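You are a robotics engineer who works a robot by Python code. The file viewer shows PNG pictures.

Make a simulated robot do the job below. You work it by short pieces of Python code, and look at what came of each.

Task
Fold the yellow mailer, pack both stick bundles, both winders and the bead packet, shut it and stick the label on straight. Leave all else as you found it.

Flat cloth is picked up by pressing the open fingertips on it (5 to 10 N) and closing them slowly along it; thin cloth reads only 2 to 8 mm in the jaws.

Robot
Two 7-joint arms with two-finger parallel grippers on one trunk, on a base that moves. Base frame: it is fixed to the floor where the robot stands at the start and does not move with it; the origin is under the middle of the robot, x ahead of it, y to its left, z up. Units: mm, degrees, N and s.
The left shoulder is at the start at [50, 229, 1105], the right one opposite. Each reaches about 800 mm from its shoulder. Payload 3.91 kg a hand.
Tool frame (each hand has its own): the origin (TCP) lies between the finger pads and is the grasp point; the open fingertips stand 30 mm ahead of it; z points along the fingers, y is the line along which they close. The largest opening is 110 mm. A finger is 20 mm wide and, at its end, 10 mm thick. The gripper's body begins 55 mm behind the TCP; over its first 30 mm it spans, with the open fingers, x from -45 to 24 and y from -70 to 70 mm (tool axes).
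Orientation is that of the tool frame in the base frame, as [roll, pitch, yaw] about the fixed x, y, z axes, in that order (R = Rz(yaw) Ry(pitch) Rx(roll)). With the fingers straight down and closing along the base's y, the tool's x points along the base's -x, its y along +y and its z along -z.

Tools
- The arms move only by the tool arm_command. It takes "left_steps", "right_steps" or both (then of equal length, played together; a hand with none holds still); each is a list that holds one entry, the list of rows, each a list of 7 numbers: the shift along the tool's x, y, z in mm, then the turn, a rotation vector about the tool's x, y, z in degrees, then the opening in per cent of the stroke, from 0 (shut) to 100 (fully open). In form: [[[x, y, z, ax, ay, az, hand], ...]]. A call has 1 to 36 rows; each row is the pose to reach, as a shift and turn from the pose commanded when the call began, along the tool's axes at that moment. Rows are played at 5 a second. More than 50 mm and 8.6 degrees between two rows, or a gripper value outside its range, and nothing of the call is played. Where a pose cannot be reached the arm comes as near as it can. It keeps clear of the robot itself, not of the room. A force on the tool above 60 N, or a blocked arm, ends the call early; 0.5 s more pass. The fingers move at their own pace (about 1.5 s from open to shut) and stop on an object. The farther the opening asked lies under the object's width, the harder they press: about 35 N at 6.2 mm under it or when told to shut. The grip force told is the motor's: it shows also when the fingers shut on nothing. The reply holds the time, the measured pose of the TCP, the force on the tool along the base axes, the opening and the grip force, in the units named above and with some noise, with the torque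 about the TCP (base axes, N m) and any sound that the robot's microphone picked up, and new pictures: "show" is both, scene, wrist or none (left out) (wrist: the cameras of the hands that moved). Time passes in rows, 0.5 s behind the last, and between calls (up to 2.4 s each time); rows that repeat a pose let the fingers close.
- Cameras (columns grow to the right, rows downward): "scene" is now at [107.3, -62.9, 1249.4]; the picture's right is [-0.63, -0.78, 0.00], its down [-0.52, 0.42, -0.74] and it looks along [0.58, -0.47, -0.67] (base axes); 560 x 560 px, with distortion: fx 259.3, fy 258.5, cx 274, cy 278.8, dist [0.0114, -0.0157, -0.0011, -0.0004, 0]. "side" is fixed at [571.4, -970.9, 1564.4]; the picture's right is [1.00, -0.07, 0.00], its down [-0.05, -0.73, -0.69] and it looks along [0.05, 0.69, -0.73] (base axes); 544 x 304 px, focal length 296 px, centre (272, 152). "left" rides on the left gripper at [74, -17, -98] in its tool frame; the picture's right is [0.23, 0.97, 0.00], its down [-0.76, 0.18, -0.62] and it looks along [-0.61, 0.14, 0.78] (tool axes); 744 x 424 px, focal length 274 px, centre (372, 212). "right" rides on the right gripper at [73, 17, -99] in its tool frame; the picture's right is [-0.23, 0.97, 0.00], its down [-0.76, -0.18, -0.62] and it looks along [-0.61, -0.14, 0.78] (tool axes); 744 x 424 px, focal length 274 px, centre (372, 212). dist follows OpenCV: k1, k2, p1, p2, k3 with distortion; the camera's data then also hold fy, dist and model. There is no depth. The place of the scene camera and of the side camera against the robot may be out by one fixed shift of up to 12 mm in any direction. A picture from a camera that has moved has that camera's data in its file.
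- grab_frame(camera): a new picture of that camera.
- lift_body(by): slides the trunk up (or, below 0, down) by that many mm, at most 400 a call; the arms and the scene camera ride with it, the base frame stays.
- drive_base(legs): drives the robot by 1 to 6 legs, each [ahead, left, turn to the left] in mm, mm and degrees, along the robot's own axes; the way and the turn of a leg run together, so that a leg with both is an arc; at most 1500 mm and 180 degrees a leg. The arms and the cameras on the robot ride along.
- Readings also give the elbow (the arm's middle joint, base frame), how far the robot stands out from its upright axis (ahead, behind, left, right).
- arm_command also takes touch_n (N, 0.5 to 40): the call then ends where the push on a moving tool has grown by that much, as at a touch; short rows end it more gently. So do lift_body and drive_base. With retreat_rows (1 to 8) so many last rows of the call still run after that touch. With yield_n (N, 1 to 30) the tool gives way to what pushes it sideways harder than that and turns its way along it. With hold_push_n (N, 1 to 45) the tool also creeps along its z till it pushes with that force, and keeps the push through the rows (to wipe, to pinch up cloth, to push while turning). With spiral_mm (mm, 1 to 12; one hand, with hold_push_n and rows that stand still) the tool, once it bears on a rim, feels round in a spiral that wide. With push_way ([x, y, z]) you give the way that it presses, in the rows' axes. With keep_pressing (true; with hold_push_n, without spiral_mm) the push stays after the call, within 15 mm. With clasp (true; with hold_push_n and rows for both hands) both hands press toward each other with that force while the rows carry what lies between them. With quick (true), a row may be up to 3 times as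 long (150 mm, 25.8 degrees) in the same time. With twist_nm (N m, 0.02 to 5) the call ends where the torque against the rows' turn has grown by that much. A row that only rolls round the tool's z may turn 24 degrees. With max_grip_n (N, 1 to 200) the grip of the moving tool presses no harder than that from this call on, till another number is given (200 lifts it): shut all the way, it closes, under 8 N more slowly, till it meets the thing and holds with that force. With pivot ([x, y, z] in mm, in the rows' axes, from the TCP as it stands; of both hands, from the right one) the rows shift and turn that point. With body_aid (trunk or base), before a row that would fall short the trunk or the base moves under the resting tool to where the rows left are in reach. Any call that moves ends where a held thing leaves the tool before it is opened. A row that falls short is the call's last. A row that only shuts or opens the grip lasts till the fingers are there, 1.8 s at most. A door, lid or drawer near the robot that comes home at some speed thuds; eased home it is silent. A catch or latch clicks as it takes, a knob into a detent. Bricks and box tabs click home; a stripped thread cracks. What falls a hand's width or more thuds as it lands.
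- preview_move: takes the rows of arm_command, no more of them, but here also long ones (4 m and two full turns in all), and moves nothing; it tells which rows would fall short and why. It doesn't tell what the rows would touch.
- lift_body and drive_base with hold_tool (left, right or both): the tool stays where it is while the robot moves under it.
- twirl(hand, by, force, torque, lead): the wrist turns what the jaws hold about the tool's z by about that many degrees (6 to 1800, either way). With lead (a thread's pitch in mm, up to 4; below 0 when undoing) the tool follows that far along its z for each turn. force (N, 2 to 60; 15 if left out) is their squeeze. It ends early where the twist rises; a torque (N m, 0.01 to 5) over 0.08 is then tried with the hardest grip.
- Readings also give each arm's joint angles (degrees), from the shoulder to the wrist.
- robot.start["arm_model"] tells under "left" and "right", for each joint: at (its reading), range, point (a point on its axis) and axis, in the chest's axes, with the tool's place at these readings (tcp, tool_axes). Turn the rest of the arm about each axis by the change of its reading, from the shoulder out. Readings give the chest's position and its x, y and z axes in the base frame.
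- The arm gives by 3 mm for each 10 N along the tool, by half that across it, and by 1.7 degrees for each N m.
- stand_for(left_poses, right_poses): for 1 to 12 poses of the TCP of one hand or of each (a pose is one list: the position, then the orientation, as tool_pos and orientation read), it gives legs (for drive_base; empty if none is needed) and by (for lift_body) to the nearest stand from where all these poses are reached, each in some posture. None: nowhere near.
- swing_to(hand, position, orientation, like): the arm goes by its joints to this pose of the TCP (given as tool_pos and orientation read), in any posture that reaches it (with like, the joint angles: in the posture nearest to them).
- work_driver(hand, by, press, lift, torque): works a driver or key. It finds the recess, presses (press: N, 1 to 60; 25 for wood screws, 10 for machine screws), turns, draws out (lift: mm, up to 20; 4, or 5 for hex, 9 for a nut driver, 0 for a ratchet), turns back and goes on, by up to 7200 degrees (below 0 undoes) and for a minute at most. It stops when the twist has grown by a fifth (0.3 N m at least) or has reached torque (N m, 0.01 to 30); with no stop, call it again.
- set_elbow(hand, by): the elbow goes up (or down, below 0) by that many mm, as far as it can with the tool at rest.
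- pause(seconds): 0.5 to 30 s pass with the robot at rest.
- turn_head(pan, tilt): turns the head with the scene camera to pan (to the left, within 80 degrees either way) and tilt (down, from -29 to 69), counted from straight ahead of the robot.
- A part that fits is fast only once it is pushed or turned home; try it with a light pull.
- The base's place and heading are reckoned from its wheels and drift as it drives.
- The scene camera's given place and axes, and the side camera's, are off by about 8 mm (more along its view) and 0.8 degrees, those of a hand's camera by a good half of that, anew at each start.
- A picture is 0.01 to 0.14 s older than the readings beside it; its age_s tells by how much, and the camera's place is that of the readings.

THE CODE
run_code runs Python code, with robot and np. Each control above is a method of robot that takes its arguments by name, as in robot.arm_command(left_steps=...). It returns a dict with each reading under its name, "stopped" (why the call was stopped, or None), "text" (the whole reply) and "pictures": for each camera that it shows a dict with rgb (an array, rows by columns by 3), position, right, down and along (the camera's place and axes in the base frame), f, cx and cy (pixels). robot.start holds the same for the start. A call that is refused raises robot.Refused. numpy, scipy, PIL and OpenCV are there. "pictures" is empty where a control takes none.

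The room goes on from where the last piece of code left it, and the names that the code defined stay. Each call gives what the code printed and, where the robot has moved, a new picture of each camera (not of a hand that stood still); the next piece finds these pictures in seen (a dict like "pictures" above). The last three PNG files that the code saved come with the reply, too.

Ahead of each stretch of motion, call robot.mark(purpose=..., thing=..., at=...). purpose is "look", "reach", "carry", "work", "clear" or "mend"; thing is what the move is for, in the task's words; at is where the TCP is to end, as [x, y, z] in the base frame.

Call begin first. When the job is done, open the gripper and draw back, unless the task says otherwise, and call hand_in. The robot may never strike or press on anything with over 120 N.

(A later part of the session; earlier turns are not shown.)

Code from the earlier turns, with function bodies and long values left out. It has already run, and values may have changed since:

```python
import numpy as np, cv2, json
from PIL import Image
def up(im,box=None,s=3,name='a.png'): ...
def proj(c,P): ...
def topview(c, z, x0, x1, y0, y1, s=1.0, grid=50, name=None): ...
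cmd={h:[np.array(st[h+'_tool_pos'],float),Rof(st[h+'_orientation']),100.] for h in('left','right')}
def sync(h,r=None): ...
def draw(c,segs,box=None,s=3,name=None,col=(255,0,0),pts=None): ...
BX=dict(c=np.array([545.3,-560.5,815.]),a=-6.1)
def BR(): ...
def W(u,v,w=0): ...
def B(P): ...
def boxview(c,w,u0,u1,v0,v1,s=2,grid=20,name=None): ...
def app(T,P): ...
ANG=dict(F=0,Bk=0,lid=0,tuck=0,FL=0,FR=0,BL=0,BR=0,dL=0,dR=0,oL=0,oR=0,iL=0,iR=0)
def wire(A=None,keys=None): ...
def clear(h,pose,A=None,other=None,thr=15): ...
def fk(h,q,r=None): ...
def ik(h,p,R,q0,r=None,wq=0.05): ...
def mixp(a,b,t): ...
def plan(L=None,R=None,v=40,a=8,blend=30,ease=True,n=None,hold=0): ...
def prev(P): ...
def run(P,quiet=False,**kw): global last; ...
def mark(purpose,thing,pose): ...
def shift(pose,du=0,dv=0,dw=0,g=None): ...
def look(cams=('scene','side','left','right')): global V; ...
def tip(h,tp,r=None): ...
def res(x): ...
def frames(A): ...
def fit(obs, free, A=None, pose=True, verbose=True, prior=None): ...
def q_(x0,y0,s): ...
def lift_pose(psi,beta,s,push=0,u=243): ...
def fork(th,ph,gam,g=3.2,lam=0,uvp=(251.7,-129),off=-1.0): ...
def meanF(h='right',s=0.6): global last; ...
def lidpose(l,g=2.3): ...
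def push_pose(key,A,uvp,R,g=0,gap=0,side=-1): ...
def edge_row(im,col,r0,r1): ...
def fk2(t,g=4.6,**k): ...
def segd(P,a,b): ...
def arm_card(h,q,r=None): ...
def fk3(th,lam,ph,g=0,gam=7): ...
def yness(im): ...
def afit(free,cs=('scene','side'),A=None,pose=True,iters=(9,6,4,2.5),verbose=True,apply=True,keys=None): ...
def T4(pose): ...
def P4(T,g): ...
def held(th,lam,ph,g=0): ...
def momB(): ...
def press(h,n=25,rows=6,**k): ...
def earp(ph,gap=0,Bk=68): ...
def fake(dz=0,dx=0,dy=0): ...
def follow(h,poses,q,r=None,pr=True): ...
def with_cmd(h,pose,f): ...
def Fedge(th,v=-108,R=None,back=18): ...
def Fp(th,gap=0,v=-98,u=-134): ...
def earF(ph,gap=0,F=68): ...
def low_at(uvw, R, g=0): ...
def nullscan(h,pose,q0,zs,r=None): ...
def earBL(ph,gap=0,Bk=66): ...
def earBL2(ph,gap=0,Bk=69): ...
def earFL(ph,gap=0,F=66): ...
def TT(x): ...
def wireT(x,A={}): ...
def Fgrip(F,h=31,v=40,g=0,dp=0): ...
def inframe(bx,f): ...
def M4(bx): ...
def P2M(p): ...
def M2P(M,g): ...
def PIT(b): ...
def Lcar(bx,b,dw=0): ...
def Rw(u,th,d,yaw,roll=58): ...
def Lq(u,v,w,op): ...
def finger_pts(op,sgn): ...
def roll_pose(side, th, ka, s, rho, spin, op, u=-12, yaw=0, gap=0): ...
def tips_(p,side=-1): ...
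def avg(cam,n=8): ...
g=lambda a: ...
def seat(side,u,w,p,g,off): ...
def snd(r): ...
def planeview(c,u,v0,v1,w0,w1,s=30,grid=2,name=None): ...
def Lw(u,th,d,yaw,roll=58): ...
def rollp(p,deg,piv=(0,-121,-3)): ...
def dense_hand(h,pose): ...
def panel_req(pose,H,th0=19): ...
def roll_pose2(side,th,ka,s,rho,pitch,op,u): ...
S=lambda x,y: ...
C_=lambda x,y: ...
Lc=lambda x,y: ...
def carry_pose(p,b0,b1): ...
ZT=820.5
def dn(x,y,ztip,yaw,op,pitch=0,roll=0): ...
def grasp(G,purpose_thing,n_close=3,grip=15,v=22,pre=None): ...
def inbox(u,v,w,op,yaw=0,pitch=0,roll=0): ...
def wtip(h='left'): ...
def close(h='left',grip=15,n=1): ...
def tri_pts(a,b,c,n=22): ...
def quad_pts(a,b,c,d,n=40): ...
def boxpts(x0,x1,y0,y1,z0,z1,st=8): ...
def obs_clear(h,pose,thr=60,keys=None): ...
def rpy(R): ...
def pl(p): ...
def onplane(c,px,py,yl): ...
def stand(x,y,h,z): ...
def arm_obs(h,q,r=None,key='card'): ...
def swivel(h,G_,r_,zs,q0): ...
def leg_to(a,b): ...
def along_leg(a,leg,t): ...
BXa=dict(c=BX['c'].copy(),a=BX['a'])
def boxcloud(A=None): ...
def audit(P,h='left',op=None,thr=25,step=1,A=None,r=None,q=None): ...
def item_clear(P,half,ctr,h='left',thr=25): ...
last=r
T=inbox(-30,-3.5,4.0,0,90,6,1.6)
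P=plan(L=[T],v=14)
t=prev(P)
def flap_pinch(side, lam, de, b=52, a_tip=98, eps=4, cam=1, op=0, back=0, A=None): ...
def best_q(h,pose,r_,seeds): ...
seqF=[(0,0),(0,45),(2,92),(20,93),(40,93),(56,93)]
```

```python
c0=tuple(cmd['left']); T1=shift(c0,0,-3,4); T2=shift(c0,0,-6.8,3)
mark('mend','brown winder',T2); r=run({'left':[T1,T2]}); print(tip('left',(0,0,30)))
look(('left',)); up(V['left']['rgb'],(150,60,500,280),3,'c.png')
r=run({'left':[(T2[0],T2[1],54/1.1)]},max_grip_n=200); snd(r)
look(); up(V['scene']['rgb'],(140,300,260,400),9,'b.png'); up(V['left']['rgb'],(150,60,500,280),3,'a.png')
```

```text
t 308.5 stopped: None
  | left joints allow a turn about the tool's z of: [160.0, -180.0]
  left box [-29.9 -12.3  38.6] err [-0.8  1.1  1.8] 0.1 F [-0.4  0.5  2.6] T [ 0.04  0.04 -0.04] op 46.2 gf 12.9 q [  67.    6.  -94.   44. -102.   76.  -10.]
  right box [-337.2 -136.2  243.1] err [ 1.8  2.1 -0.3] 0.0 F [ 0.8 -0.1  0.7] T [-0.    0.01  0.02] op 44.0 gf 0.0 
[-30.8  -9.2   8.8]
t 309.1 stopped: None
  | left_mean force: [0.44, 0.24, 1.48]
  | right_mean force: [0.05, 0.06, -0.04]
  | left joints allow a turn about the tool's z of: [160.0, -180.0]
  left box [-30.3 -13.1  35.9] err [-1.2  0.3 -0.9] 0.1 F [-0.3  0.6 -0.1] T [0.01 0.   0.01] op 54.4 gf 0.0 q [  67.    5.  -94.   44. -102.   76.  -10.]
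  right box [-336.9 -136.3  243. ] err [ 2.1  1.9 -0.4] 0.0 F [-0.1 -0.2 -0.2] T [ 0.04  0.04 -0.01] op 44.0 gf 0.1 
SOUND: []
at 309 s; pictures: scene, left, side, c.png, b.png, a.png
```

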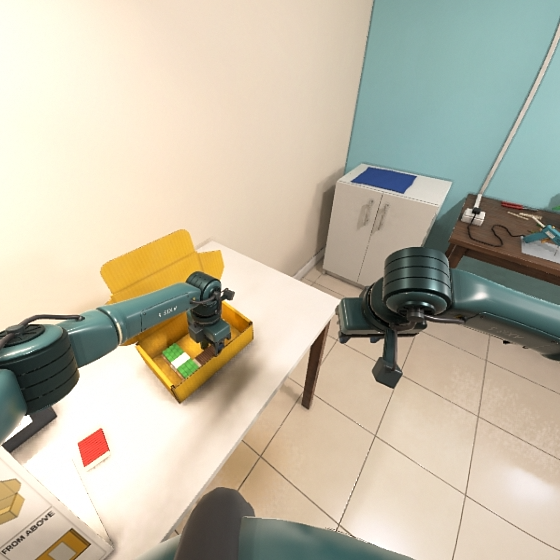

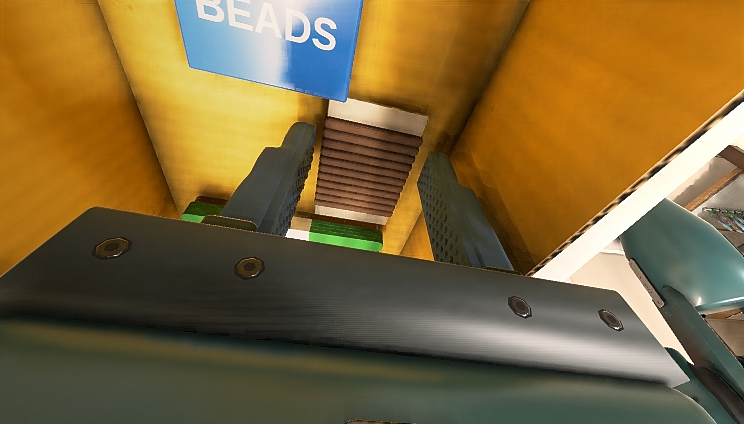

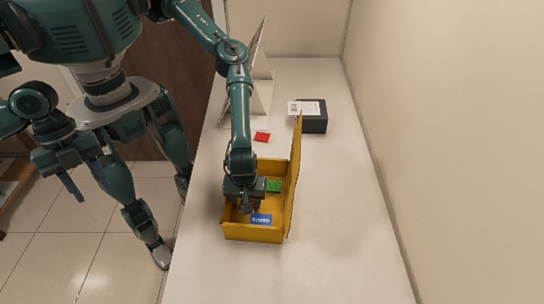

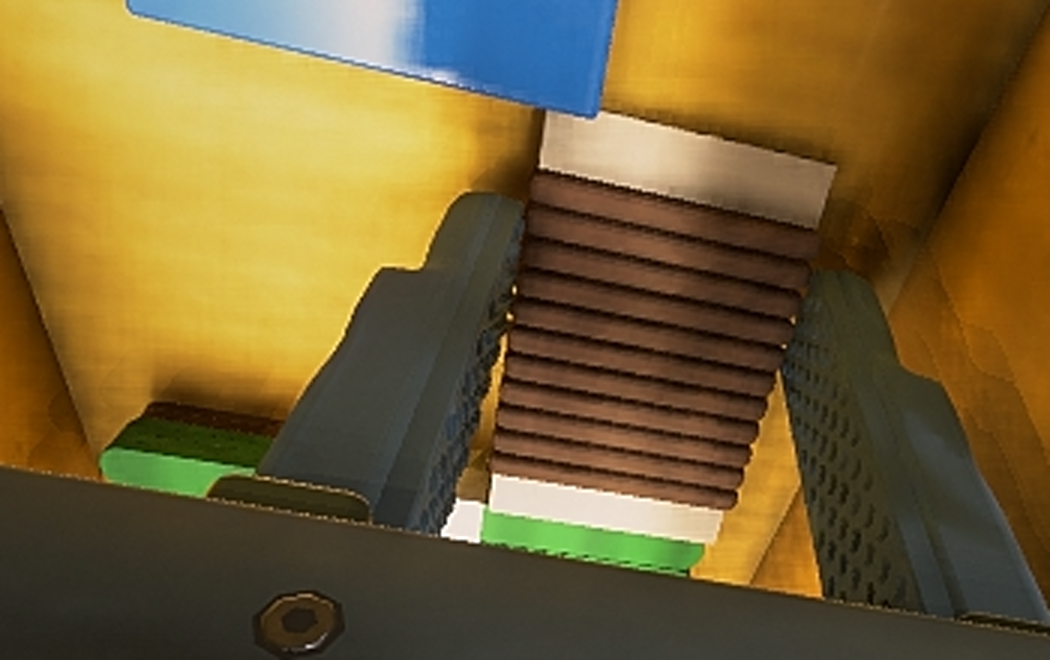

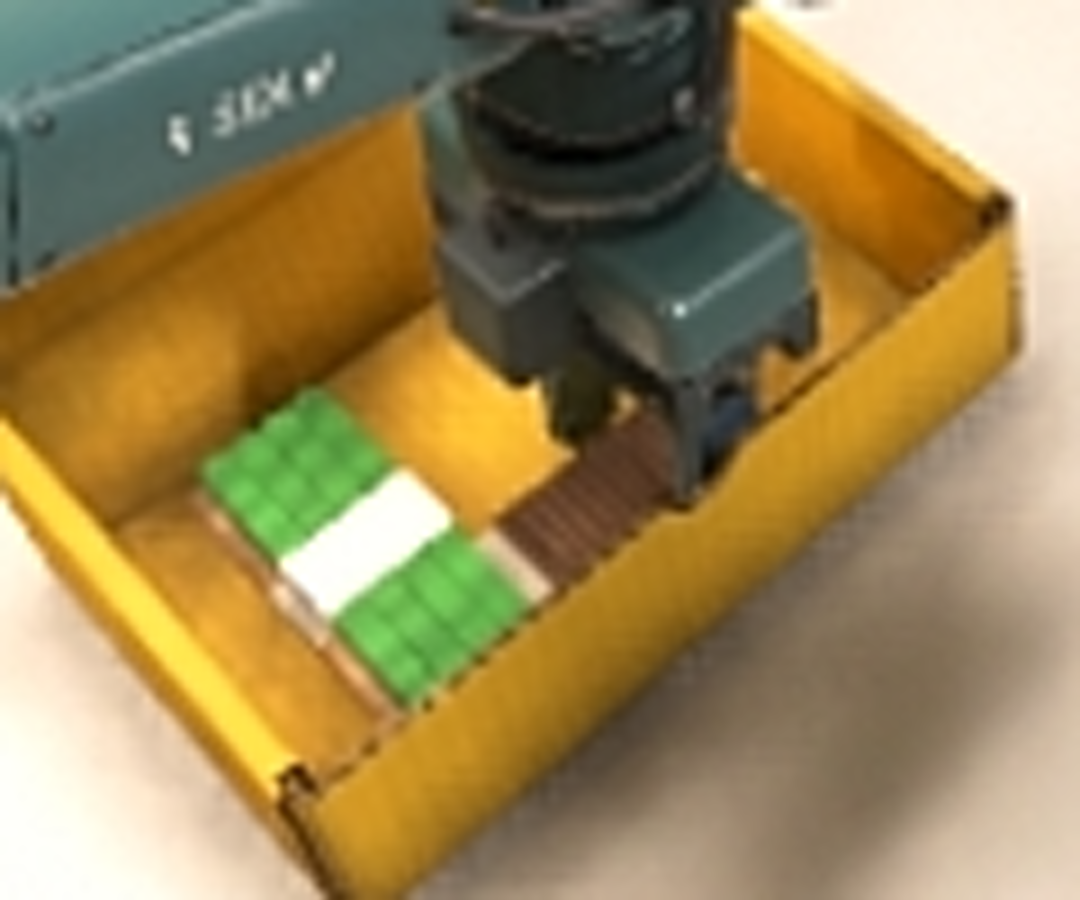

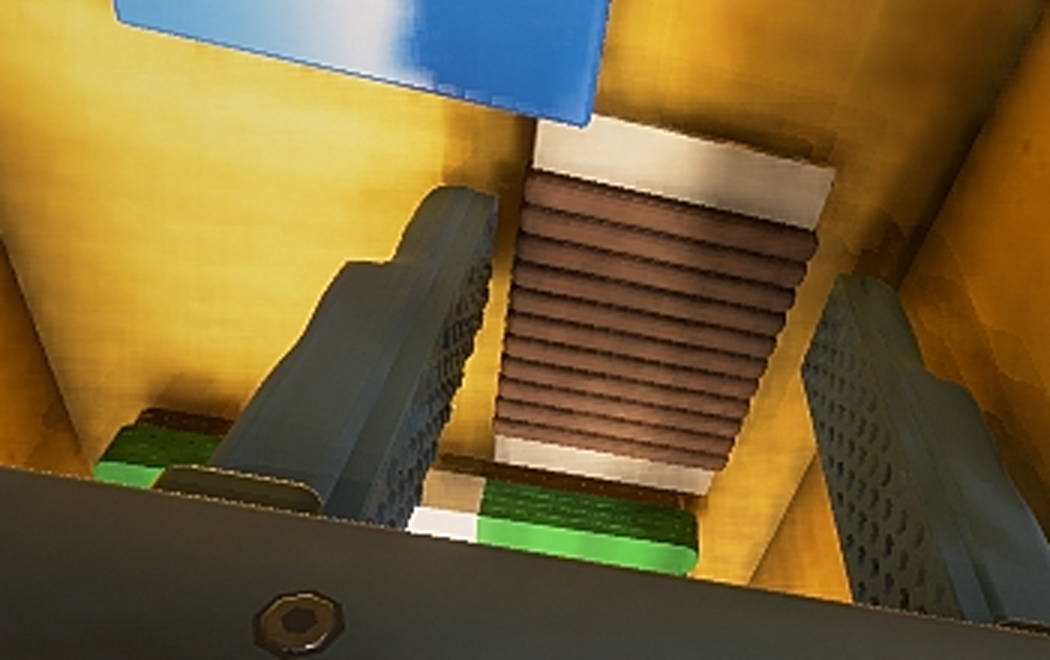

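```python
def fp(side,al,de,b=45,a_tip=110,eps=3,op=0,back=0,Bk=87):
    return flap_pinch(side,180-Bk-al,de,b,a_tip,eps,-1,op,back,{'Bk':Bk})
seqA=[(96,0),(96,32),(95,64),(93,96),(80,96),(66,96),(52,96),(44,96),(36,96)]
def track(h,poses,q,r_):
    es=[];qs=[]
    for a_,b_ in zip([poses[0]]+poses[:-1],poses):
        for t_ in(.5,1): 
            p=mixp(a_,b_,t_); q,e=ik(h,p[0],p[1],q,r_)
        es.append(e);qs.append(q)
    return qs,es
for st in((110,-310,-3,1275),(110,-310,-3,1200),(60,-310,-3,1240),(50,-395,-9,1275),(50,-395,-9,1200),(20,-390,-9,1200)):
    r_=stand(*st); print('STAND',st)
    for h,side in(('left',1),('right',-1)):
        poses=[fp(side,*s) for s in seqA]
        for seed in([90,25,-105,60,-78,85,-57],[50,25,-40,60,-120,105,-60]):
            q,e=ik(h,poses[0][0],poses[0][1],seed,r_,0.03)
            qs,es=track(h,poses,q,r_)
            print('  ',h,qs[0].round().astype(int),'->',qs[3].round().astype(int),'->',qs[-1].round().astype(int),np.round(es).astype(int))
```

```text
STAND (110, -310, -3, 1275)
   left [  88   -6 -101   34  -76   86  -57] -> [  95   -2 -109   61  -76   76   60] -> [  87   -5 -134  106 -159   85  142] [0 0 0 0 0 0 0 0 0]
   left [  74   -9  -50   34 -129  101  -61] -> [  58  -12  -40   61 -150  113   45] -> [  82   -1 -129  106 -163   87  136] [0 0 0 0 0 0 0 0 0]
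   right [  92   42 -104   68  -78   83  -60] -> [  98   46 -110   92  -85   76   57] -> [  95   32 -146  128 -163   85  142] [ 0  0  0  0  0  0  0 22 42]
   right [  59   33  -39   68 -122  111  -65] -> [  50   34  -38   92 -124  114   47] -> [  95   32 -146  128 -163   85  142] [ 0  0  0  0  0  0  1 22 42]
STAND (110, -310, -3, 1200)
   left [ 96  -5 -99  35 -73  92 -56] -> [ 103   -1 -107   61  -70   82   60] -> [ 101   -5 -130  115 -148   84  142] [0 0 0 0 0 0 0 0 0]
   left [  80   -9  -48   35 -127  108  -59] -> [  73   -7  -52   61 -128  114   55] -> [  81    7 -113  115 -163   94  120] [0 0 0 0 0 0 0 0 0]
   right [ 100   43 -102   69  -76   91  -59] -> [ 107   46 -108   92  -79   84   56] -> [ 108   42 -146  139 -163   82  135] [ 0  0  0  0  0  0  0  3 27]
   right [  71   37  -49   69 -110  114  -60] -> [  67   40  -50   92 -108  114   54] -> [ 108   42 -146  139 -163   82  135] [ 0  0  0  0  0  0  0  4 27]
STAND (60, -310, -3, 1240)
   left [  89  -16 -101    8  -75   88  -72] -> [  93   -8 -101   40  -80   85   48] -> [  86    4 -124  104 -161   81  128] [19  1 12  0  0  0  0  0  0]
   left [  86  -17  -49    8 -127   91  -73] -> [  77  -11  -59   40 -125  101   44] -> [  83    6 -120  104 -163   82  124] [19  1 12  0  0  0  0  0  0]
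   right [  93   31 -102   48  -76   89  -69] -> [ 101   38 -109   78  -79   80   49] -> [ 103   36 -146  126 -163   74  136] [ 0  0  0  0  0  0  0  5 28]
   right [  71   25  -43   48 -125  109  -73] -> [  61   29  -41   78 -125  114   42] -> [ 103   36 -146  126 -163   74  136] [ 0  0  0  0  0  0  0  6 28]
STAND (50, -395, -9, 1275)
   left [  88    9 -102   31  -75   87  -68] -> [  96   17 -110   65  -77   76   52] -> [  96    9 -146  113 -163   76  150] [0 0 0 0 0 0 0 0 6]
   left [  75    5  -48   31 -128  101  -71] -> [  58    4  -35   65 -146  114   38] -> [  96    9 -146  113 -163   76  150] [0 0 0 0 0 0 0 0 6]
   right [  88    8 -102   30  -75   87  -69] -> [  96   16 -110   65  -77   76   52] -> [  96    9 -146  113 -163   76  149] [0 0 0 0 0 0 0 0 6]
   right [  75    5  -48   30 -128  100  -72] -> [  59    4  -35   65 -146  113   38] -> [  96    9 -146  113 -163   76  149] [0 0 0 0 0 0 0 0 6]
STAND (50, -395, -9, 1200)
   left [  95    9 -101   33  -74   94  -67] -> [ 103   17 -108   66  -73   83   52] -> [  98   24 -131  123 -163   80  132] [0 0 0 0 0 0 0 0 0]
   left [  81    5  -47   33 -126  108  -70] -> [  72   11  -49   66 -124  114   47] -> [  97   24 -131  123 -163   80  132] [0 0 0 0 0 0 0 0 0]
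   right [  95    9 -101   31  -74   94  -68] -> [ 103   17 -108   65  -73   83   51] -> [  98   24 -132  123 -163   80  132] [0 0 0 0 0 0 0 0 0]
   right [  82    5  -47   31 -127  108  -70] -> [  72   11  -49   65 -124  114   47] -> [  97   24 -131  123 -163   80  132] [0 0 0 0 0 0 0 0 0]
STAND (20, -390, -9, 1200)
   left [  93   -2 -101    8  -75   94  -80] -> [  93  -12 -103    3  -76  100   21] -> [  95   26 -127  118 -163   76  126] [ 11   8  24  32  80 129 171   0   0]
   left [  90   -3  -49    8 -127   98  -80] -> [  92  -12  -49    3 -131  102   20] -> [  95   26 -127  118 -163   76  126] [ 11   8  24  32  80 129 171   0   0]
   right [  93   -3 -101    7  -75   94  -80] -> [  93  -12 -103    3  -76  100   20] -> [  95   26 -127  117 -163   76  126] [ 11   8  23  31  80 128 170   0   0]
   right [  90   -3  -48    8 -128   98  -81] -> [  92  -12  -49    3 -131  101   20] -> [  95   26 -127  117 -163   76  126] [ 11   8  23  31  80 128 170   0   0]
at 309 s; pictures: none, as the robot has not moved
```

```python
A_=np.array(last['robot x, y, heading'],float); D1=(108,-320,-4)
leg=leg_to(A_,D1); leg=[round(leg[0]*1.02),round(leg[1]*1.02),round(leg[2]*1.04,1)]; print(leg)
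Lp=dn(478,-185,1075,38,24)
P=plan(L=[inbox(-31,-10,125,54,90,6,1.6),Lp],v=46,blend=50)
qL=audit(P,step=2); t=prev(P)
for t_,z in[(x,1278) for x in np.linspace(0,1,5)]+[(1,1200)]:
    s=along_leg(A_,leg,t_*.97); r_=stand(*s,z); out=[s.round()]; ps={}
    for h,q in(('left',qL),('right',last['right_joint angles'])):
        p,R,pts=fk(h,q,r_); ps[h]=(p,R,40); out+=[h,p.round(),'elb',pts[3].round(),arm_obs(h,q,r_),obs_clear(h,(p,R,40),70),clear(h,(p,R,40),None,None,50)]
    print(*out)
r_=stand(*D1,1200)
hd=-16.6; wc=np.array([587,-192.]); c=wc-np.array([-np.sin(np.radians(hd)),np.cos(np.radians(hd))])*24
Gr=dn(c[0],c[1],ZT+5,hd,108,0,2)
print(*swivel('right',Gr,r_,(1050,1150,1250),[70,10,-70,40,-100,85,-130]),obs_clear('right',Gr),clear('right',Gr,None,ps['left'],40),sep='\n')
```

```text
[83, -175, 45.7]
0 [ 533 -481  847] [  68    7  -93   48 -102   78   -8]  elb 1165.0 [122, 122] 121 [] []
2 [ 532 -477  923] [ 75  13 -91  61 -99  85  -3]  elb 1201.0 [135, 135] 130 [] []
4 [ 521 -415  976] [ 79  27 -90  87 -98  89  -1]  elb 1226.0 [145, 143] 169 [] []
6 [ 507 -339 1009] [ 81  41 -89 109 -97  91  -4]  elb 1242.0 [163, 156] 213 [] []
8 [ 492 -262 1042] [ 84  56 -86 128 -93  92 -11]  elb 1259.0 [179, 177] 273 [] []
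10 [ 480 -197 1070] [ 86  69 -83 141 -88  93 -21]  elb 1273.0 [192, 192] 334 [] []
11 [ 478 -185 1075] [ 87  72 -82 143 -87  94 -23]  elb 1275.0 [194, 194] 345 [] []
12 rows: every row is in reach
[ 110. -134.  -48.] left [ 474. -178. 1104.] elb [ 601.   94. 1274.] [193, 193] [] [] right [ 205. -552. 1063.] elb [-101. -598. 1157.] [645, 555] [] []
[  97. -179.  -37.] left [ 462. -152. 1104.] elb [ 535.  139. 1274.] [208, 208] ['f-1/card 67'] [] right [ 269. -571. 1063.] elb [ -21. -674. 1157.] [648, 536] [] []
[  92. -226.  -26.] left [ 445. -129. 1104.] elb [ 460.  170. 1274.] [248, 244] [] [] right [ 337. -577. 1063.] elb [  71. -735. 1157.] [645, 512] [] []
[  96. -273.  -15.] left [ 424. -110. 1104.] elb [ 382.  187. 1274.] [305, 257] [] [] right [ 404. -570. 1063.] elb [ 174. -776. 1157.] [636, 484] [] []
[ 109. -318.   -4.] left [ 400.  -95. 1104.] elb [ 301.  189. 1274.] [371, 273] [] [] right [ 468. -550. 1063.] elb [ 282. -796. 1157.] [621, 453] [] []
[ 109. -318.   -4.] left [ 400.  -95. 1026.] elb [ 301.  189. 1196.] [332, 219] [] [] right [ 468. -550.  985.] elb [ 282. -796. 1079.] [598, 432] [] []
[  58  -17  -68   49 -132   89 -108] e0 [ 395 -460 1054] [353, 85]
[  80  -17 -111   49  -84   68 -101] e0 [ 429 -464 1144] [354, 85]
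[  90  -22 -131   49  -60   58 -105] e0 [ 426 -441 1186] [345, 85]
['cam/card 17', 'body/label 46']
[]
at 309 s; pictures: scene, side
```

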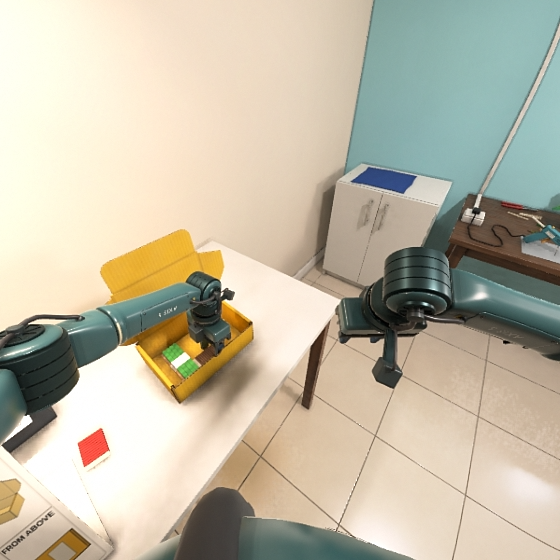

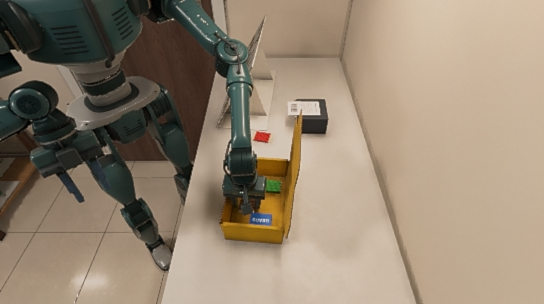

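```python
Lp=dn(512,-112,1128,38,24)
P=plan(L=[inbox(-31,-10,135,54,90,6,1.6),dn(500,-250,1085,55,36),Lp],v=48,blend=60)
qL=audit(P,step=3,thr=45); t=prev(P)
for t_,z in[(x,1278) for x in np.linspace(0,1,4)]+[(1,1200)]:
    s=along_leg(A_,leg,t_*.97); r_=stand(*s,z); p,R,pts=fk('left',qL,r_); print(s.round(),p.round(),pts[3].round(),arm_obs('left',qL,r_),obs_clear('left',(p,R,24),80))
if 'every row' in t:
    mark('clear','brown winder',Lp); r=run(P); snd(r)
    robot.mark(purpose='reach',thing='red winder',at=[468,-550,985])
    r=robot.drive_base(legs=[[float(x) for x in leg]]); last=r; print(r['stopped'],r['robot x, y, heading'])
    r=robot.lift_body(by=-76.); last=r; print(r['text']); sync('left'); sync('right')
```

```text
0 [ 533 -481  849] [  69    7  -93   48 -102   78   -8]  elb 1165.0 [122, 122] 121 [] ['body/F 34', 'body/lid 44']
3 [ 528 -450  972] [ 79  21 -89  76 -97  89   0]  elb 1224.0 [144, 144] 156 [] []
6 [ 511 -329 1041] [ 84  44 -86 112 -93  93  -1]  elb 1255.0 [175, 175] 232 [] []
9 [ 504 -202 1100] [ 89  70 -79 136 -83  97 -17]  elb 1280.0 [199, 199] 335 [] []
12 [ 512 -112 1128] [ 93  91 -74 143 -75 101 -41] E2 elb 1285.0 [215, 215] 405 [] []
13 rows: every row is in reach
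[ 110. -134.  -48.] [ 509. -106. 1157.] [ 548.  185. 1284.] [216, 216] ['f-1/card 60']
[  94. -195.  -33.] [ 472.  -65. 1157.] [ 436.  226. 1284.] [278, 276] []
[  93. -257.  -18.] [ 426.  -35. 1157.] [ 317.  237. 1284.] [369, 307] []
[ 109. -318.   -4.] [ 374.  -18. 1157.] [ 199.  217. 1284.] [448, 338] []
[ 109. -318.   -4.] [ 374.  -18. 1079.] [ 199.  217. 1206.] [409, 281] []
t 312.7 stopped: None
  | left joints allow a turn about the tool's z of: [130.0, -210.0]
  left box [-107.7  352.6  332.3] err [ 0.1  1.4 -3. ] 0.4 F [0.2 0.1 0.3] T [-0.01  0.01 -0.01] op 24.5 gf 0.1 q [ 91.  92. -73. 144. -75. 100. -42.]
  right box [-336.9 -136.2  243. ] err [ 2.1  2.  -0.4] 0.0 F [ 0.3 -0.8  0. ] T [0.03 0.02 0.04] op 44.0 gf 0.1 
SOUND: []
None [111.1, -322.3, -1.5]
time: 316.9
left_tool_pos: [370.5, -12.9, 1079.8]
left_orientation: [-179.9, -0.3, -95.7]
left_wrist_force: [0.7, -0.9, -0.4]
left_ft_torque: [-0.01, 0.0, 0.04]
left_opening: 24.5
left_gripper_force: 0.0
left_joint angles: [88.2, 92.2, -70.1, 143.4, -75.2, 100.3, -41.5]
left_elbow: [179.4, 217.1, 1208.7]
right_tool_pos: [483.7, -542.0, 990.2]
right_orientation: [-179.7, 20.3, 169.9]
right_wrist_force: [0.5, 0.0, -0.4]
right_ft_torque: [-0.01, 0.01, -0.04]
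right_opening: 44.0
right_gripper_force: 0.0
right_joint angles: [49.0, 52.8, -52.8, 135.4, -125.9, 104.1, -104.9]
right_elbow: [306.6, -792.1, 1080.2]
trunk travel left (down, up): [-423.0, 80.0]
robot x, y, heading: [111.2, -322.5, -1.5]
stands out: [404.0, 295.0, 602.0, 535.0]
chest position: [110.3, -320.3, 1203.2]
chest axes: [[0.9996, -0.0277, 0.0002], [0.0277, 0.9996, 0.0], [-0.0002, 0.0, 1.0]]
head pan, tilt: [-9.9, 42.0]
at 317 s; pictures: scene, right, left, side
```

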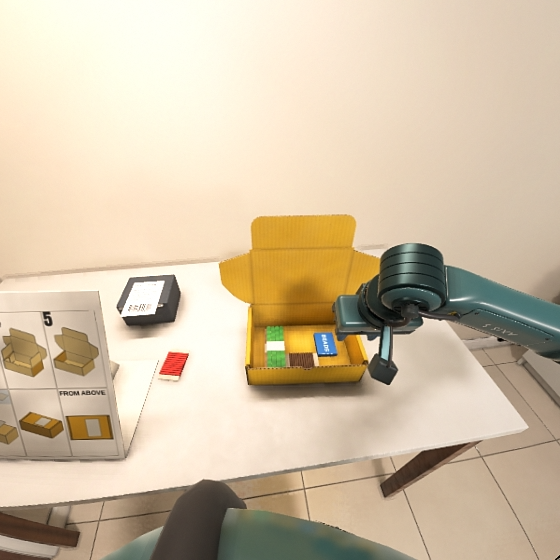

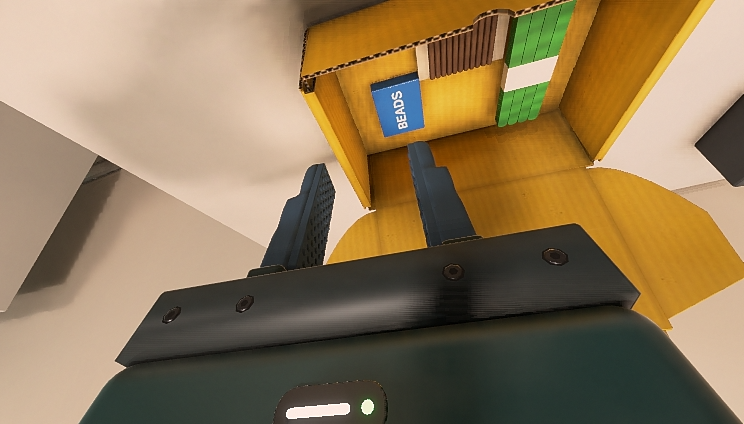

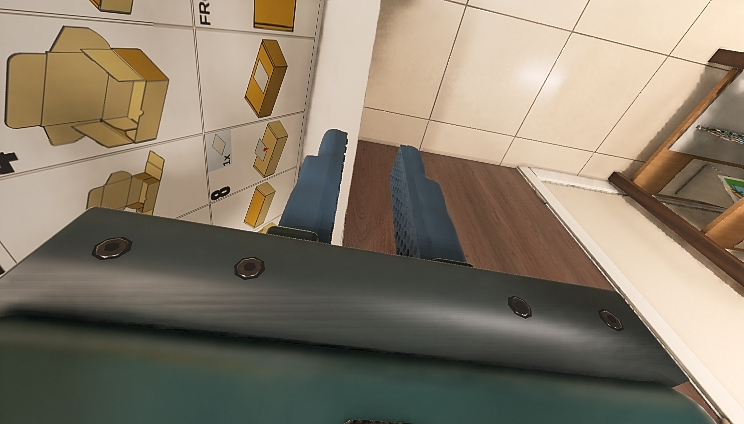

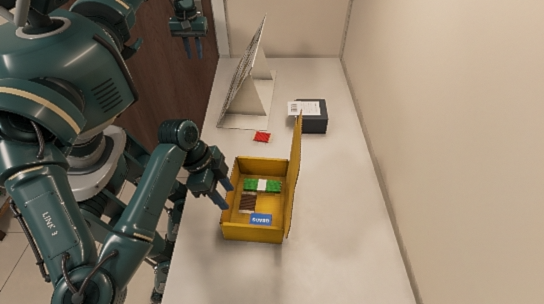

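```python
look()
BXb=dict(c=BX['c'].copy(),a=BX['a'])
x=afit(['Bk','F'],cs=('scene','right'),keys=['lid','tuck','dR','dL','base','F','oR','oL'],iters=(7,5,3.5,2.5)); print(BX,BXa)
card=[[(423,-116,822),(568,-144,1083),(635,273,1080),(495,299,821),(423,-116,822)]]
lab=[[(684.3,-155.3,895.4),(691.4,-76.8,895.4),(805.9,-84,895.4),(799.2,-163,895.4),(684.3,-155.3,895.4)]]
draw(V['scene'],wire()+card+lab,(0,200,400,480),3,'a.png'); draw(V['right'],wire(),None,1.6,'b.png')
topview(V['scene'],830,520,660,-260,-130,6,10,'c.png')
```

```text
shift [-3.1  4.9] turn 0.01 {'Bk': 82.0, 'F': 87.1} n 167 med 0.36
{'c': array([ 562.24, -470.28,  822.7 ]), 'a': np.float64(-8.818606810414481)} {'c': array([ 564.8 , -471.26,  822.7 ]), 'a': np.float64(-9.403118031006258)}
at 317 s; pictures: a.png, b.png, c.png
```

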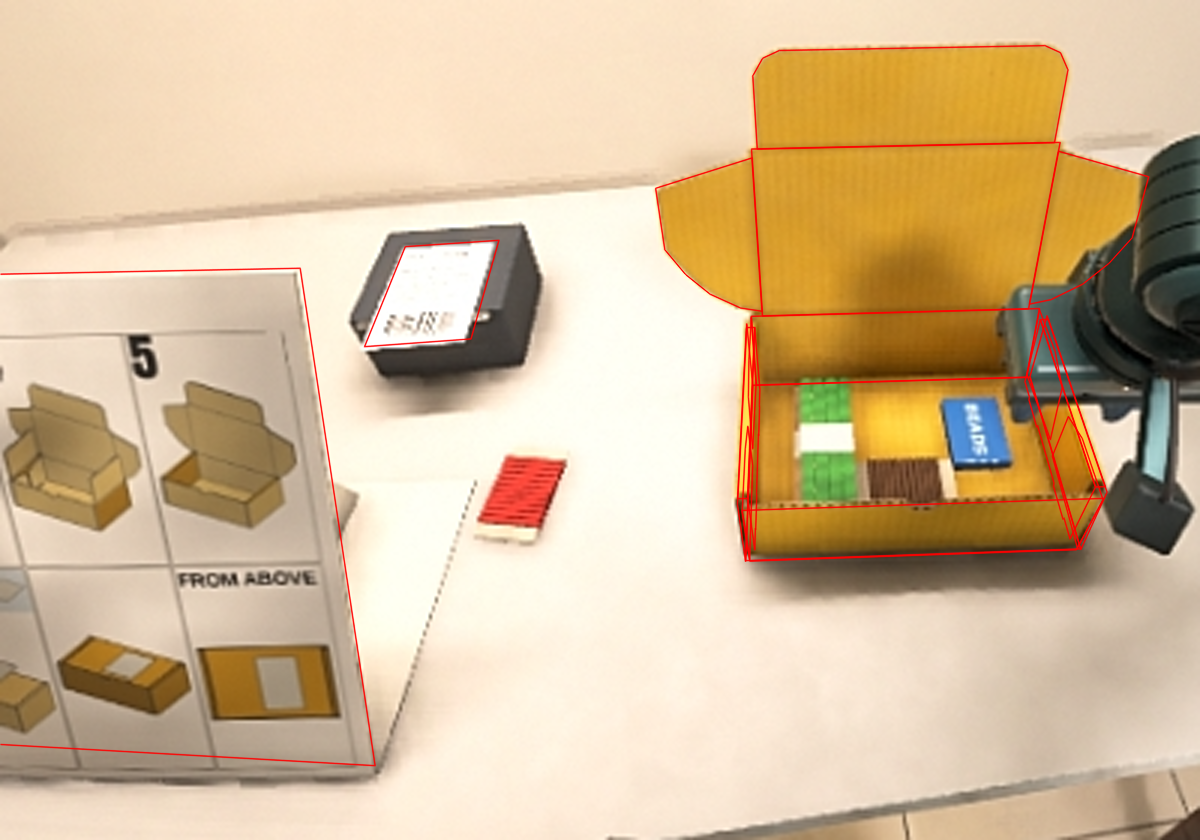

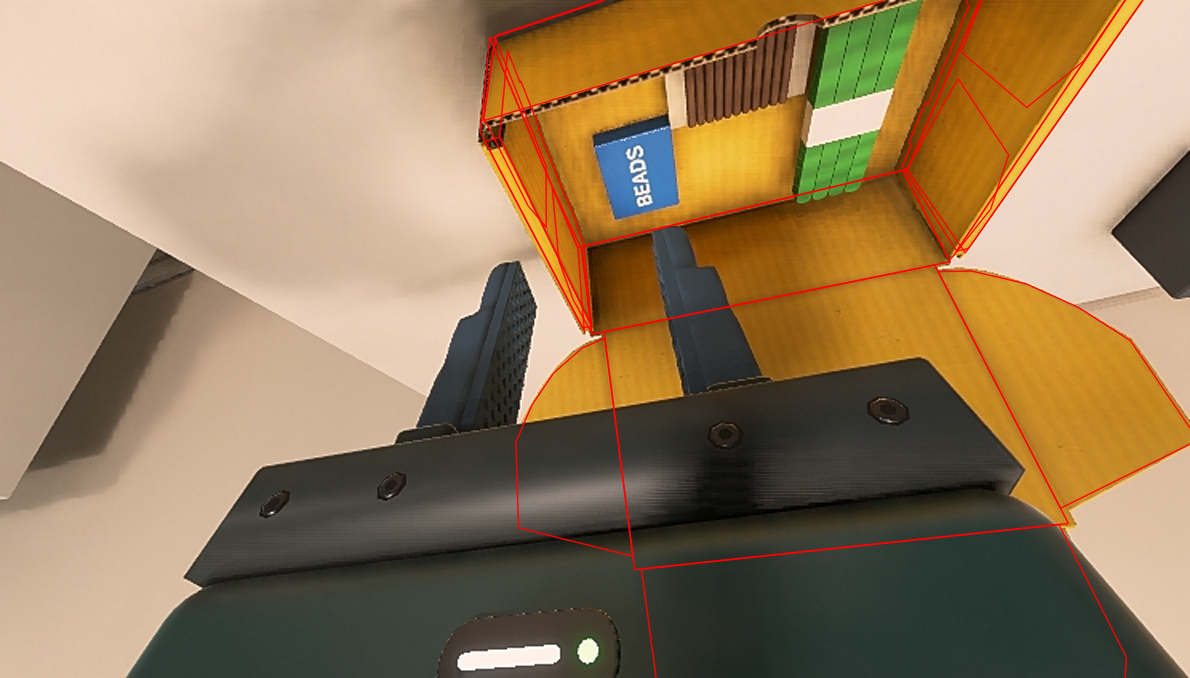

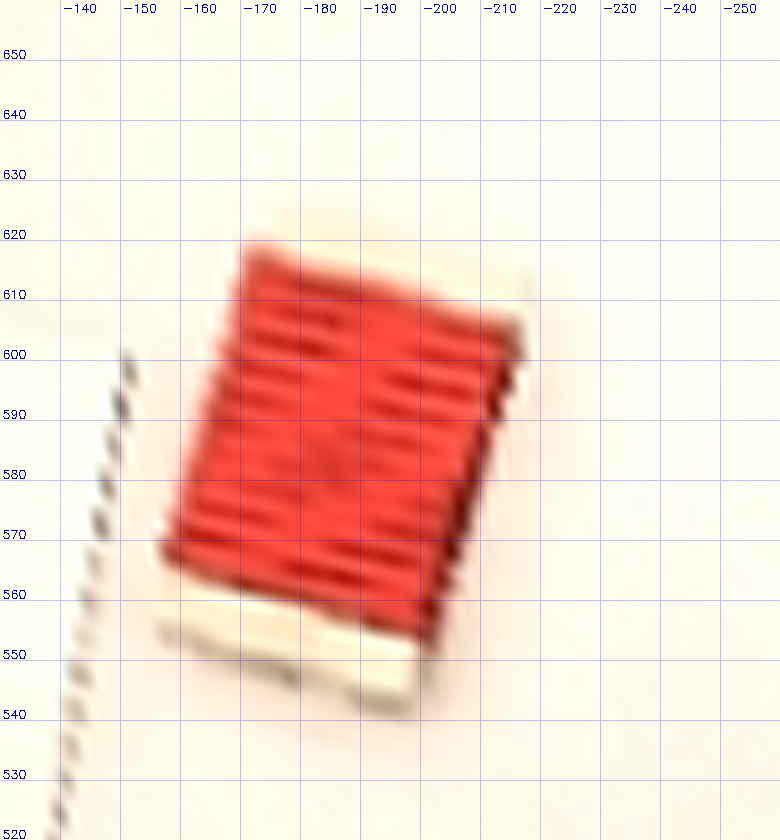

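```python
def cardview(c,s0,s1,t0,t1,k=6):
    BRc=np.array([423,-116,822.]); TRc=np.array([568,-144,1083.]); TLc=np.array([635,273,1080.])
    es=(TLc-TRc)/np.linalg.norm(TLc-TRc); et=(TRc-BRc); et-=es*(et@es); et/=np.linalg.norm(et)
    ss=np.arange(s1,s0,-1/k); ts=np.arange(t1,t0,-1/k); T_,S_=np.meshgrid(ts,ss,indexing='ij')
    q=proj(c,BRc+S_.ravel()[:,None]*es+T_.ravel()[:,None]*et).astype(np.float32)
    return cv2.remap(c['rgb'],q[:,0].reshape(S_.shape),q[:,1].reshape(S_.shape),cv2.INTER_CUBIC)
for k in('scene','left'): V[k]['rgb']=np.clip(avg(k,8),0,255).astype(np.uint8)
Image.fromarray(cardview(V['scene'],-5,255,0,160,5)).save('a.png'); Image.fromarray(cardview(V['left'],-5,335,0,160,4)).save('b.png')
```

```text
at 317 s; pictures: a.png, b.png
```

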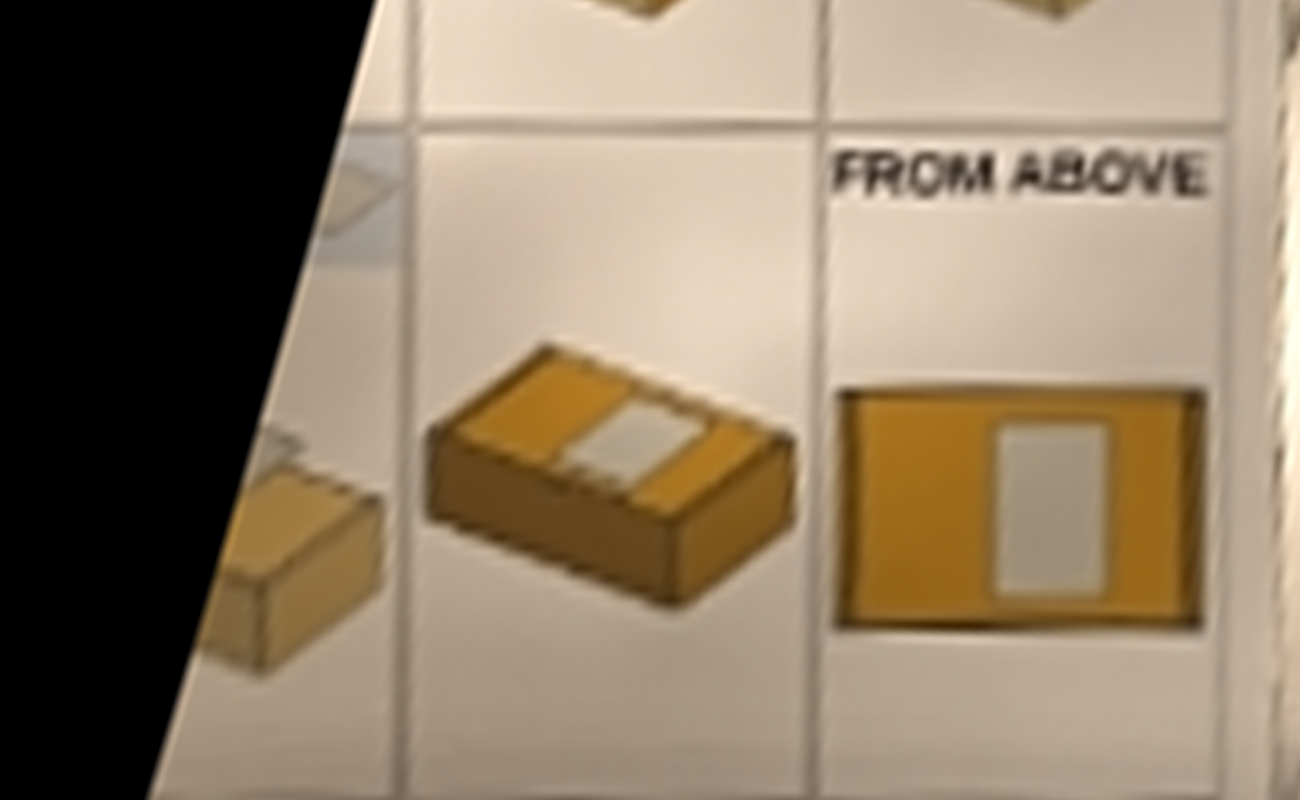

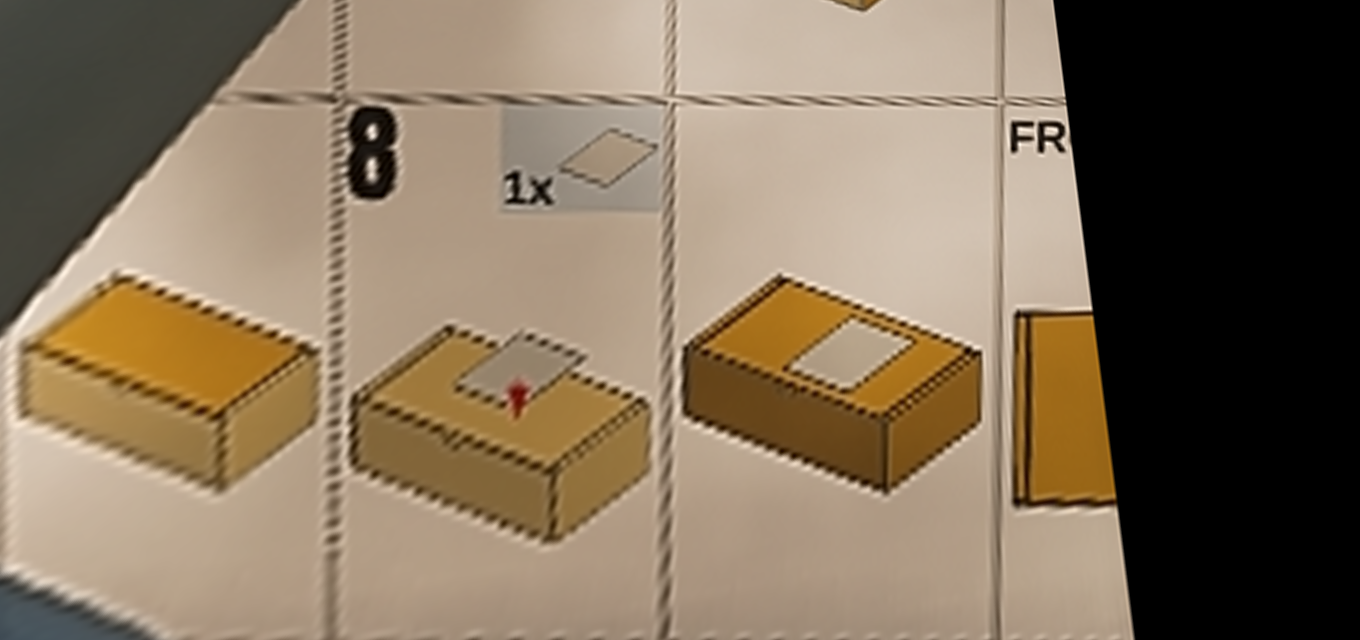

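```python
wc=np.array([586,-186.5]); hd=-10.; eyr=np.array([-np.sin(np.radians(-15.5)),np.cos(np.radians(-15.5))]); exr=np.array([eyr[1],-eyr[0]])
gc=wc-eyr*25+exr*4
Hr=dn(gc[0]-2,gc[1]-14,ZT+42,hd,108,0,2); Gr=dn(gc[0],gc[1],ZT+5,hd,108,0,2)
P=plan(R=[dn(540,-400,965,-10,80,8),dn(575,-275,935,hd,104,1,2),Hr],v=44,blend=55)
q=audit(P,'right',step=2,thr=40); q=audit({'right':[Gr]},'right',thr=50,q=q); t=prev(P)
if 'every row' in t:
    mark('reach','red winder',Hr); r=run(P,max_grip_n=200); snd(r); print(wtip('right'),r['right_elbow'],arm_obs('right',r['right_joint angles']))
    look(); topview(V['right'],ZT+9,520,660,-270,-130,6,10,'a.png'); up(V['scene']['rgb'],(60,230,300,440),4,'b.png')
```

```text
0 [ 499 -529  962] [  50   49  -54  133 -126  106 -104]  elb 1075.0 [590, 406] 245 [] []
2 [ 521 -461  964] [  56   33  -57  121 -123  112 -101]  elb 1062.0 [573, 336] 216 [] []
4 [ 544 -385  960] [  60   19  -60  106 -122  113 -100]  elb 1062.0 [517, 261] 183 [] []
6 [ 565 -310  942] [  62    6  -63   88 -123  108 -103]  elb 1067.0 [447, 187] 163 [] []
8 [ 578 -248  895] [  62   -5  -66   70 -126  100 -106]  elb 1064.0 [392, 116] 161 [] []
10 [ 581 -226  862] [  60  -10  -68   61 -128   95 -109]  elb 1060.0 [370, 90] 150 ['wr/card 33'] []
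0 [ 583 -212  826] [  59  -13  -70   53 -130   89 -111]  elb 1054.0 [353, 83] 145 ['wr/card 20', 'body/label 49'] []
11 rows: every row is in reach
t 319.6 stopped: None
  | right joints allow a turn about the tool's z of: [290.0, -70.0]
  left box [-260.2  424.   255.7] err [-0.6  1.4 -1.4] 0.1 F [ 0.6 -0.   0.1] T [-0.    0.01 -0.01] op 24.5 gf 0.0 
  right box [-17.7 246.3  70.2] err [1.1 2.7 0.4] 0.2 F [-0.5  0.1  0. ] T [ 0.01  0.04 -0.02] op 106.6 gf 0.0 q [  69.   -8.  -82.   60. -113.   87. -105.]
SOUND: []
[ 582.7 -223.3  862.9] [441.6, -494.8, 1100.3] [373, 87]
at 320 s; pictures: scene, right, side, a.png, b.png
```

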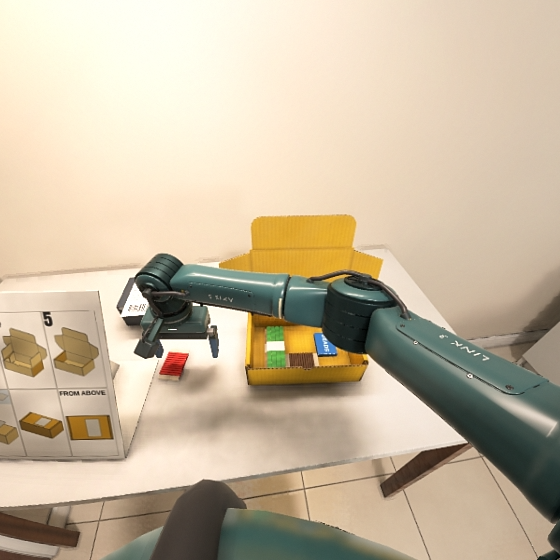

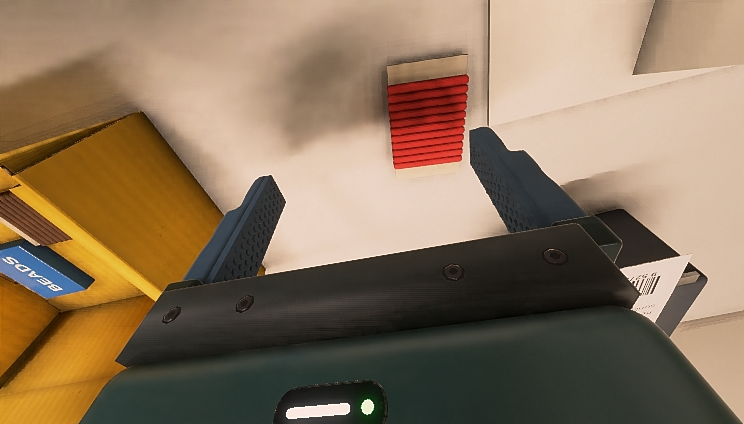

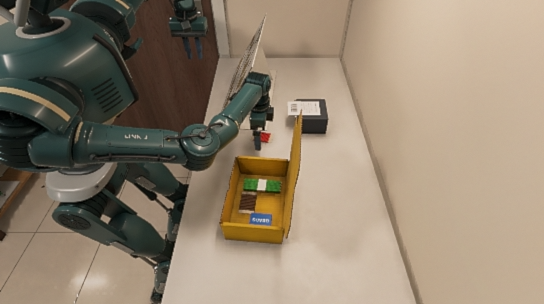

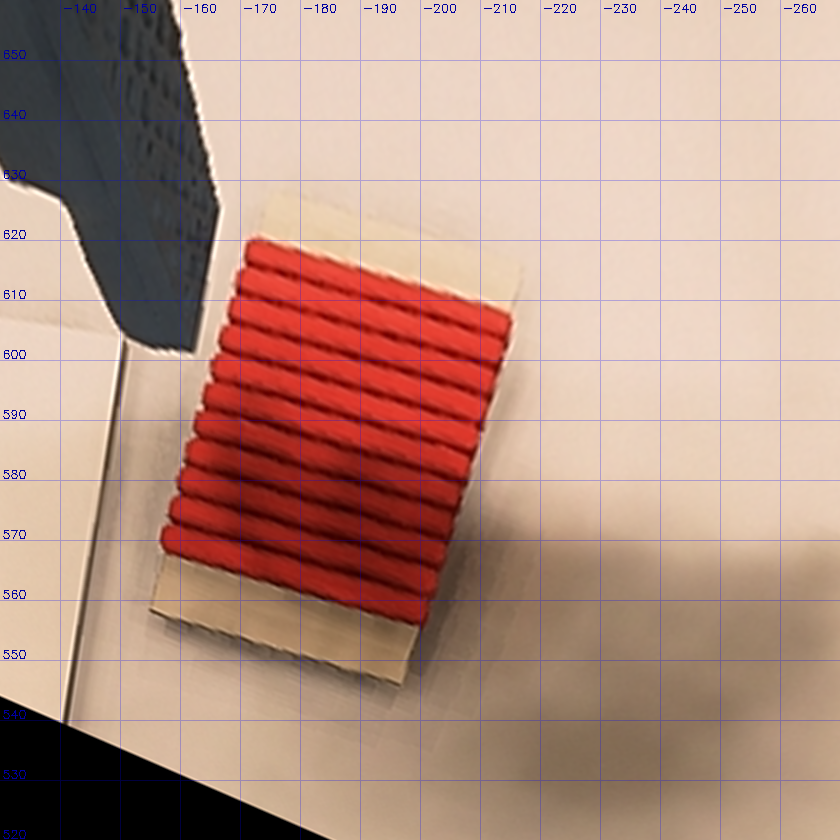

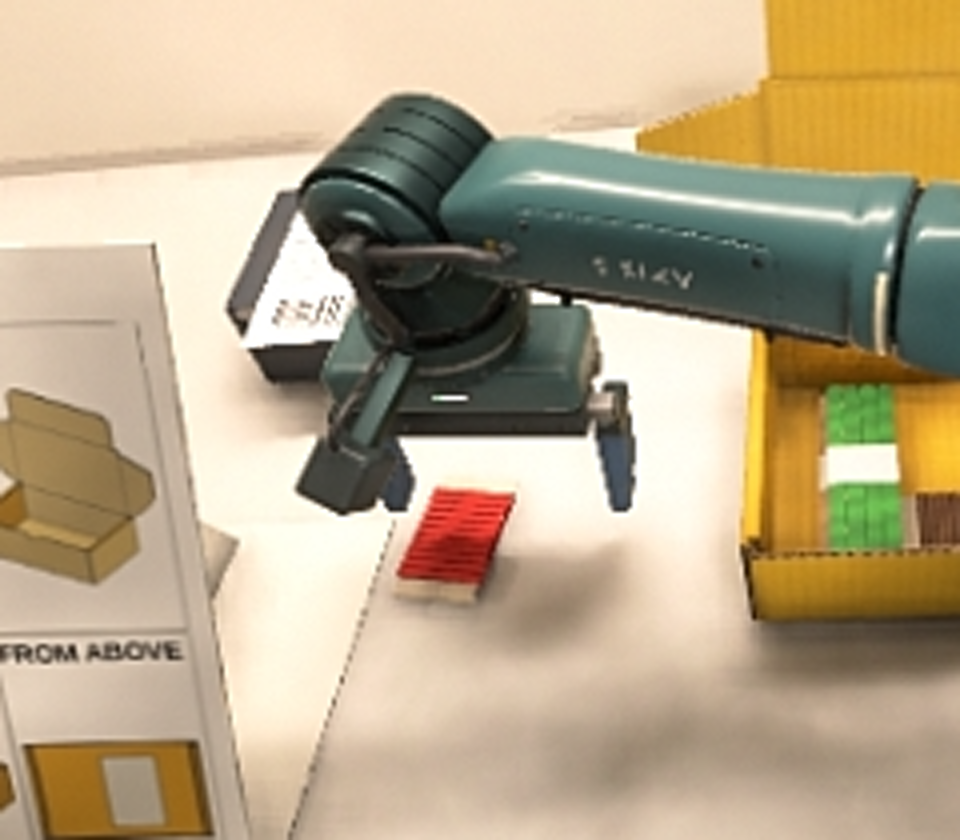

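```python
Gr=dn(581.5,-214.5,ZT+3.8,-13.5,108,0,1.6)
P=plan(R=[shift(Gr,dw=20),Gr],v=14,blend=10); t=prev(P)
if 'every row' in t:
    mark('reach','red winder',Gr); r=run(P); print(wtip('right'))
    if abs(r['right_wrist_force'][2])<4 and wtip('right')[2]<ZT+5.4:
        r=close('right'); print(wtip('right'))
```

```text
4 rows: every row is in reach
t 320.9 stopped: None
  | right joints allow a turn about the tool's z of: [270.0, -70.0]
  left box [-260.1  424.   255.7] err [-0.5  1.4 -1.4] 0.1 F [-0.3 -0.  -0.7] T [ 0.01  0.02 -0.02] op 24.5 gf 0.1 
  right box [-21.1 255.4  30.2] err [-0.9  0.5 -1.4] 0.5 F [ 0.6 -0.4  0.4] T [-0.02 -0.    0.03] op 106.6 gf 0.1 q [  66.  -11.  -84.   54. -115.   82. -103.]
[ 580.6 -213.7  822.9]
t 324.3 stopped: None
  | left_mean force: [-0.07, -0.16, 0.1]
  | right_mean force: [-0.04, 0.06, 0.17]
  | right joints allow a turn about the tool's z of: [270.0, -70.0]
  left box [-260.4  424.   255.8] err [-0.8  1.4 -1.3] 0.1 F [ 0.9 -0.3  0.5] T [-0.03 -0.03  0.01] op 24.5 gf 0.1 
  right box [-21.5 256.3  30.6] err [-1.2  1.4 -1. ] 0.2 F [ 0.4 -0.   1.6] T [-0.05 -0.01  0.  ] op 46.1 gf 13.3 q [  66.  -12.  -84.   53. -115.   83. -103.]
SOUND: []
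[ 580.4 -212.8  823.3]
at 324 s; pictures: scene, right, side
```

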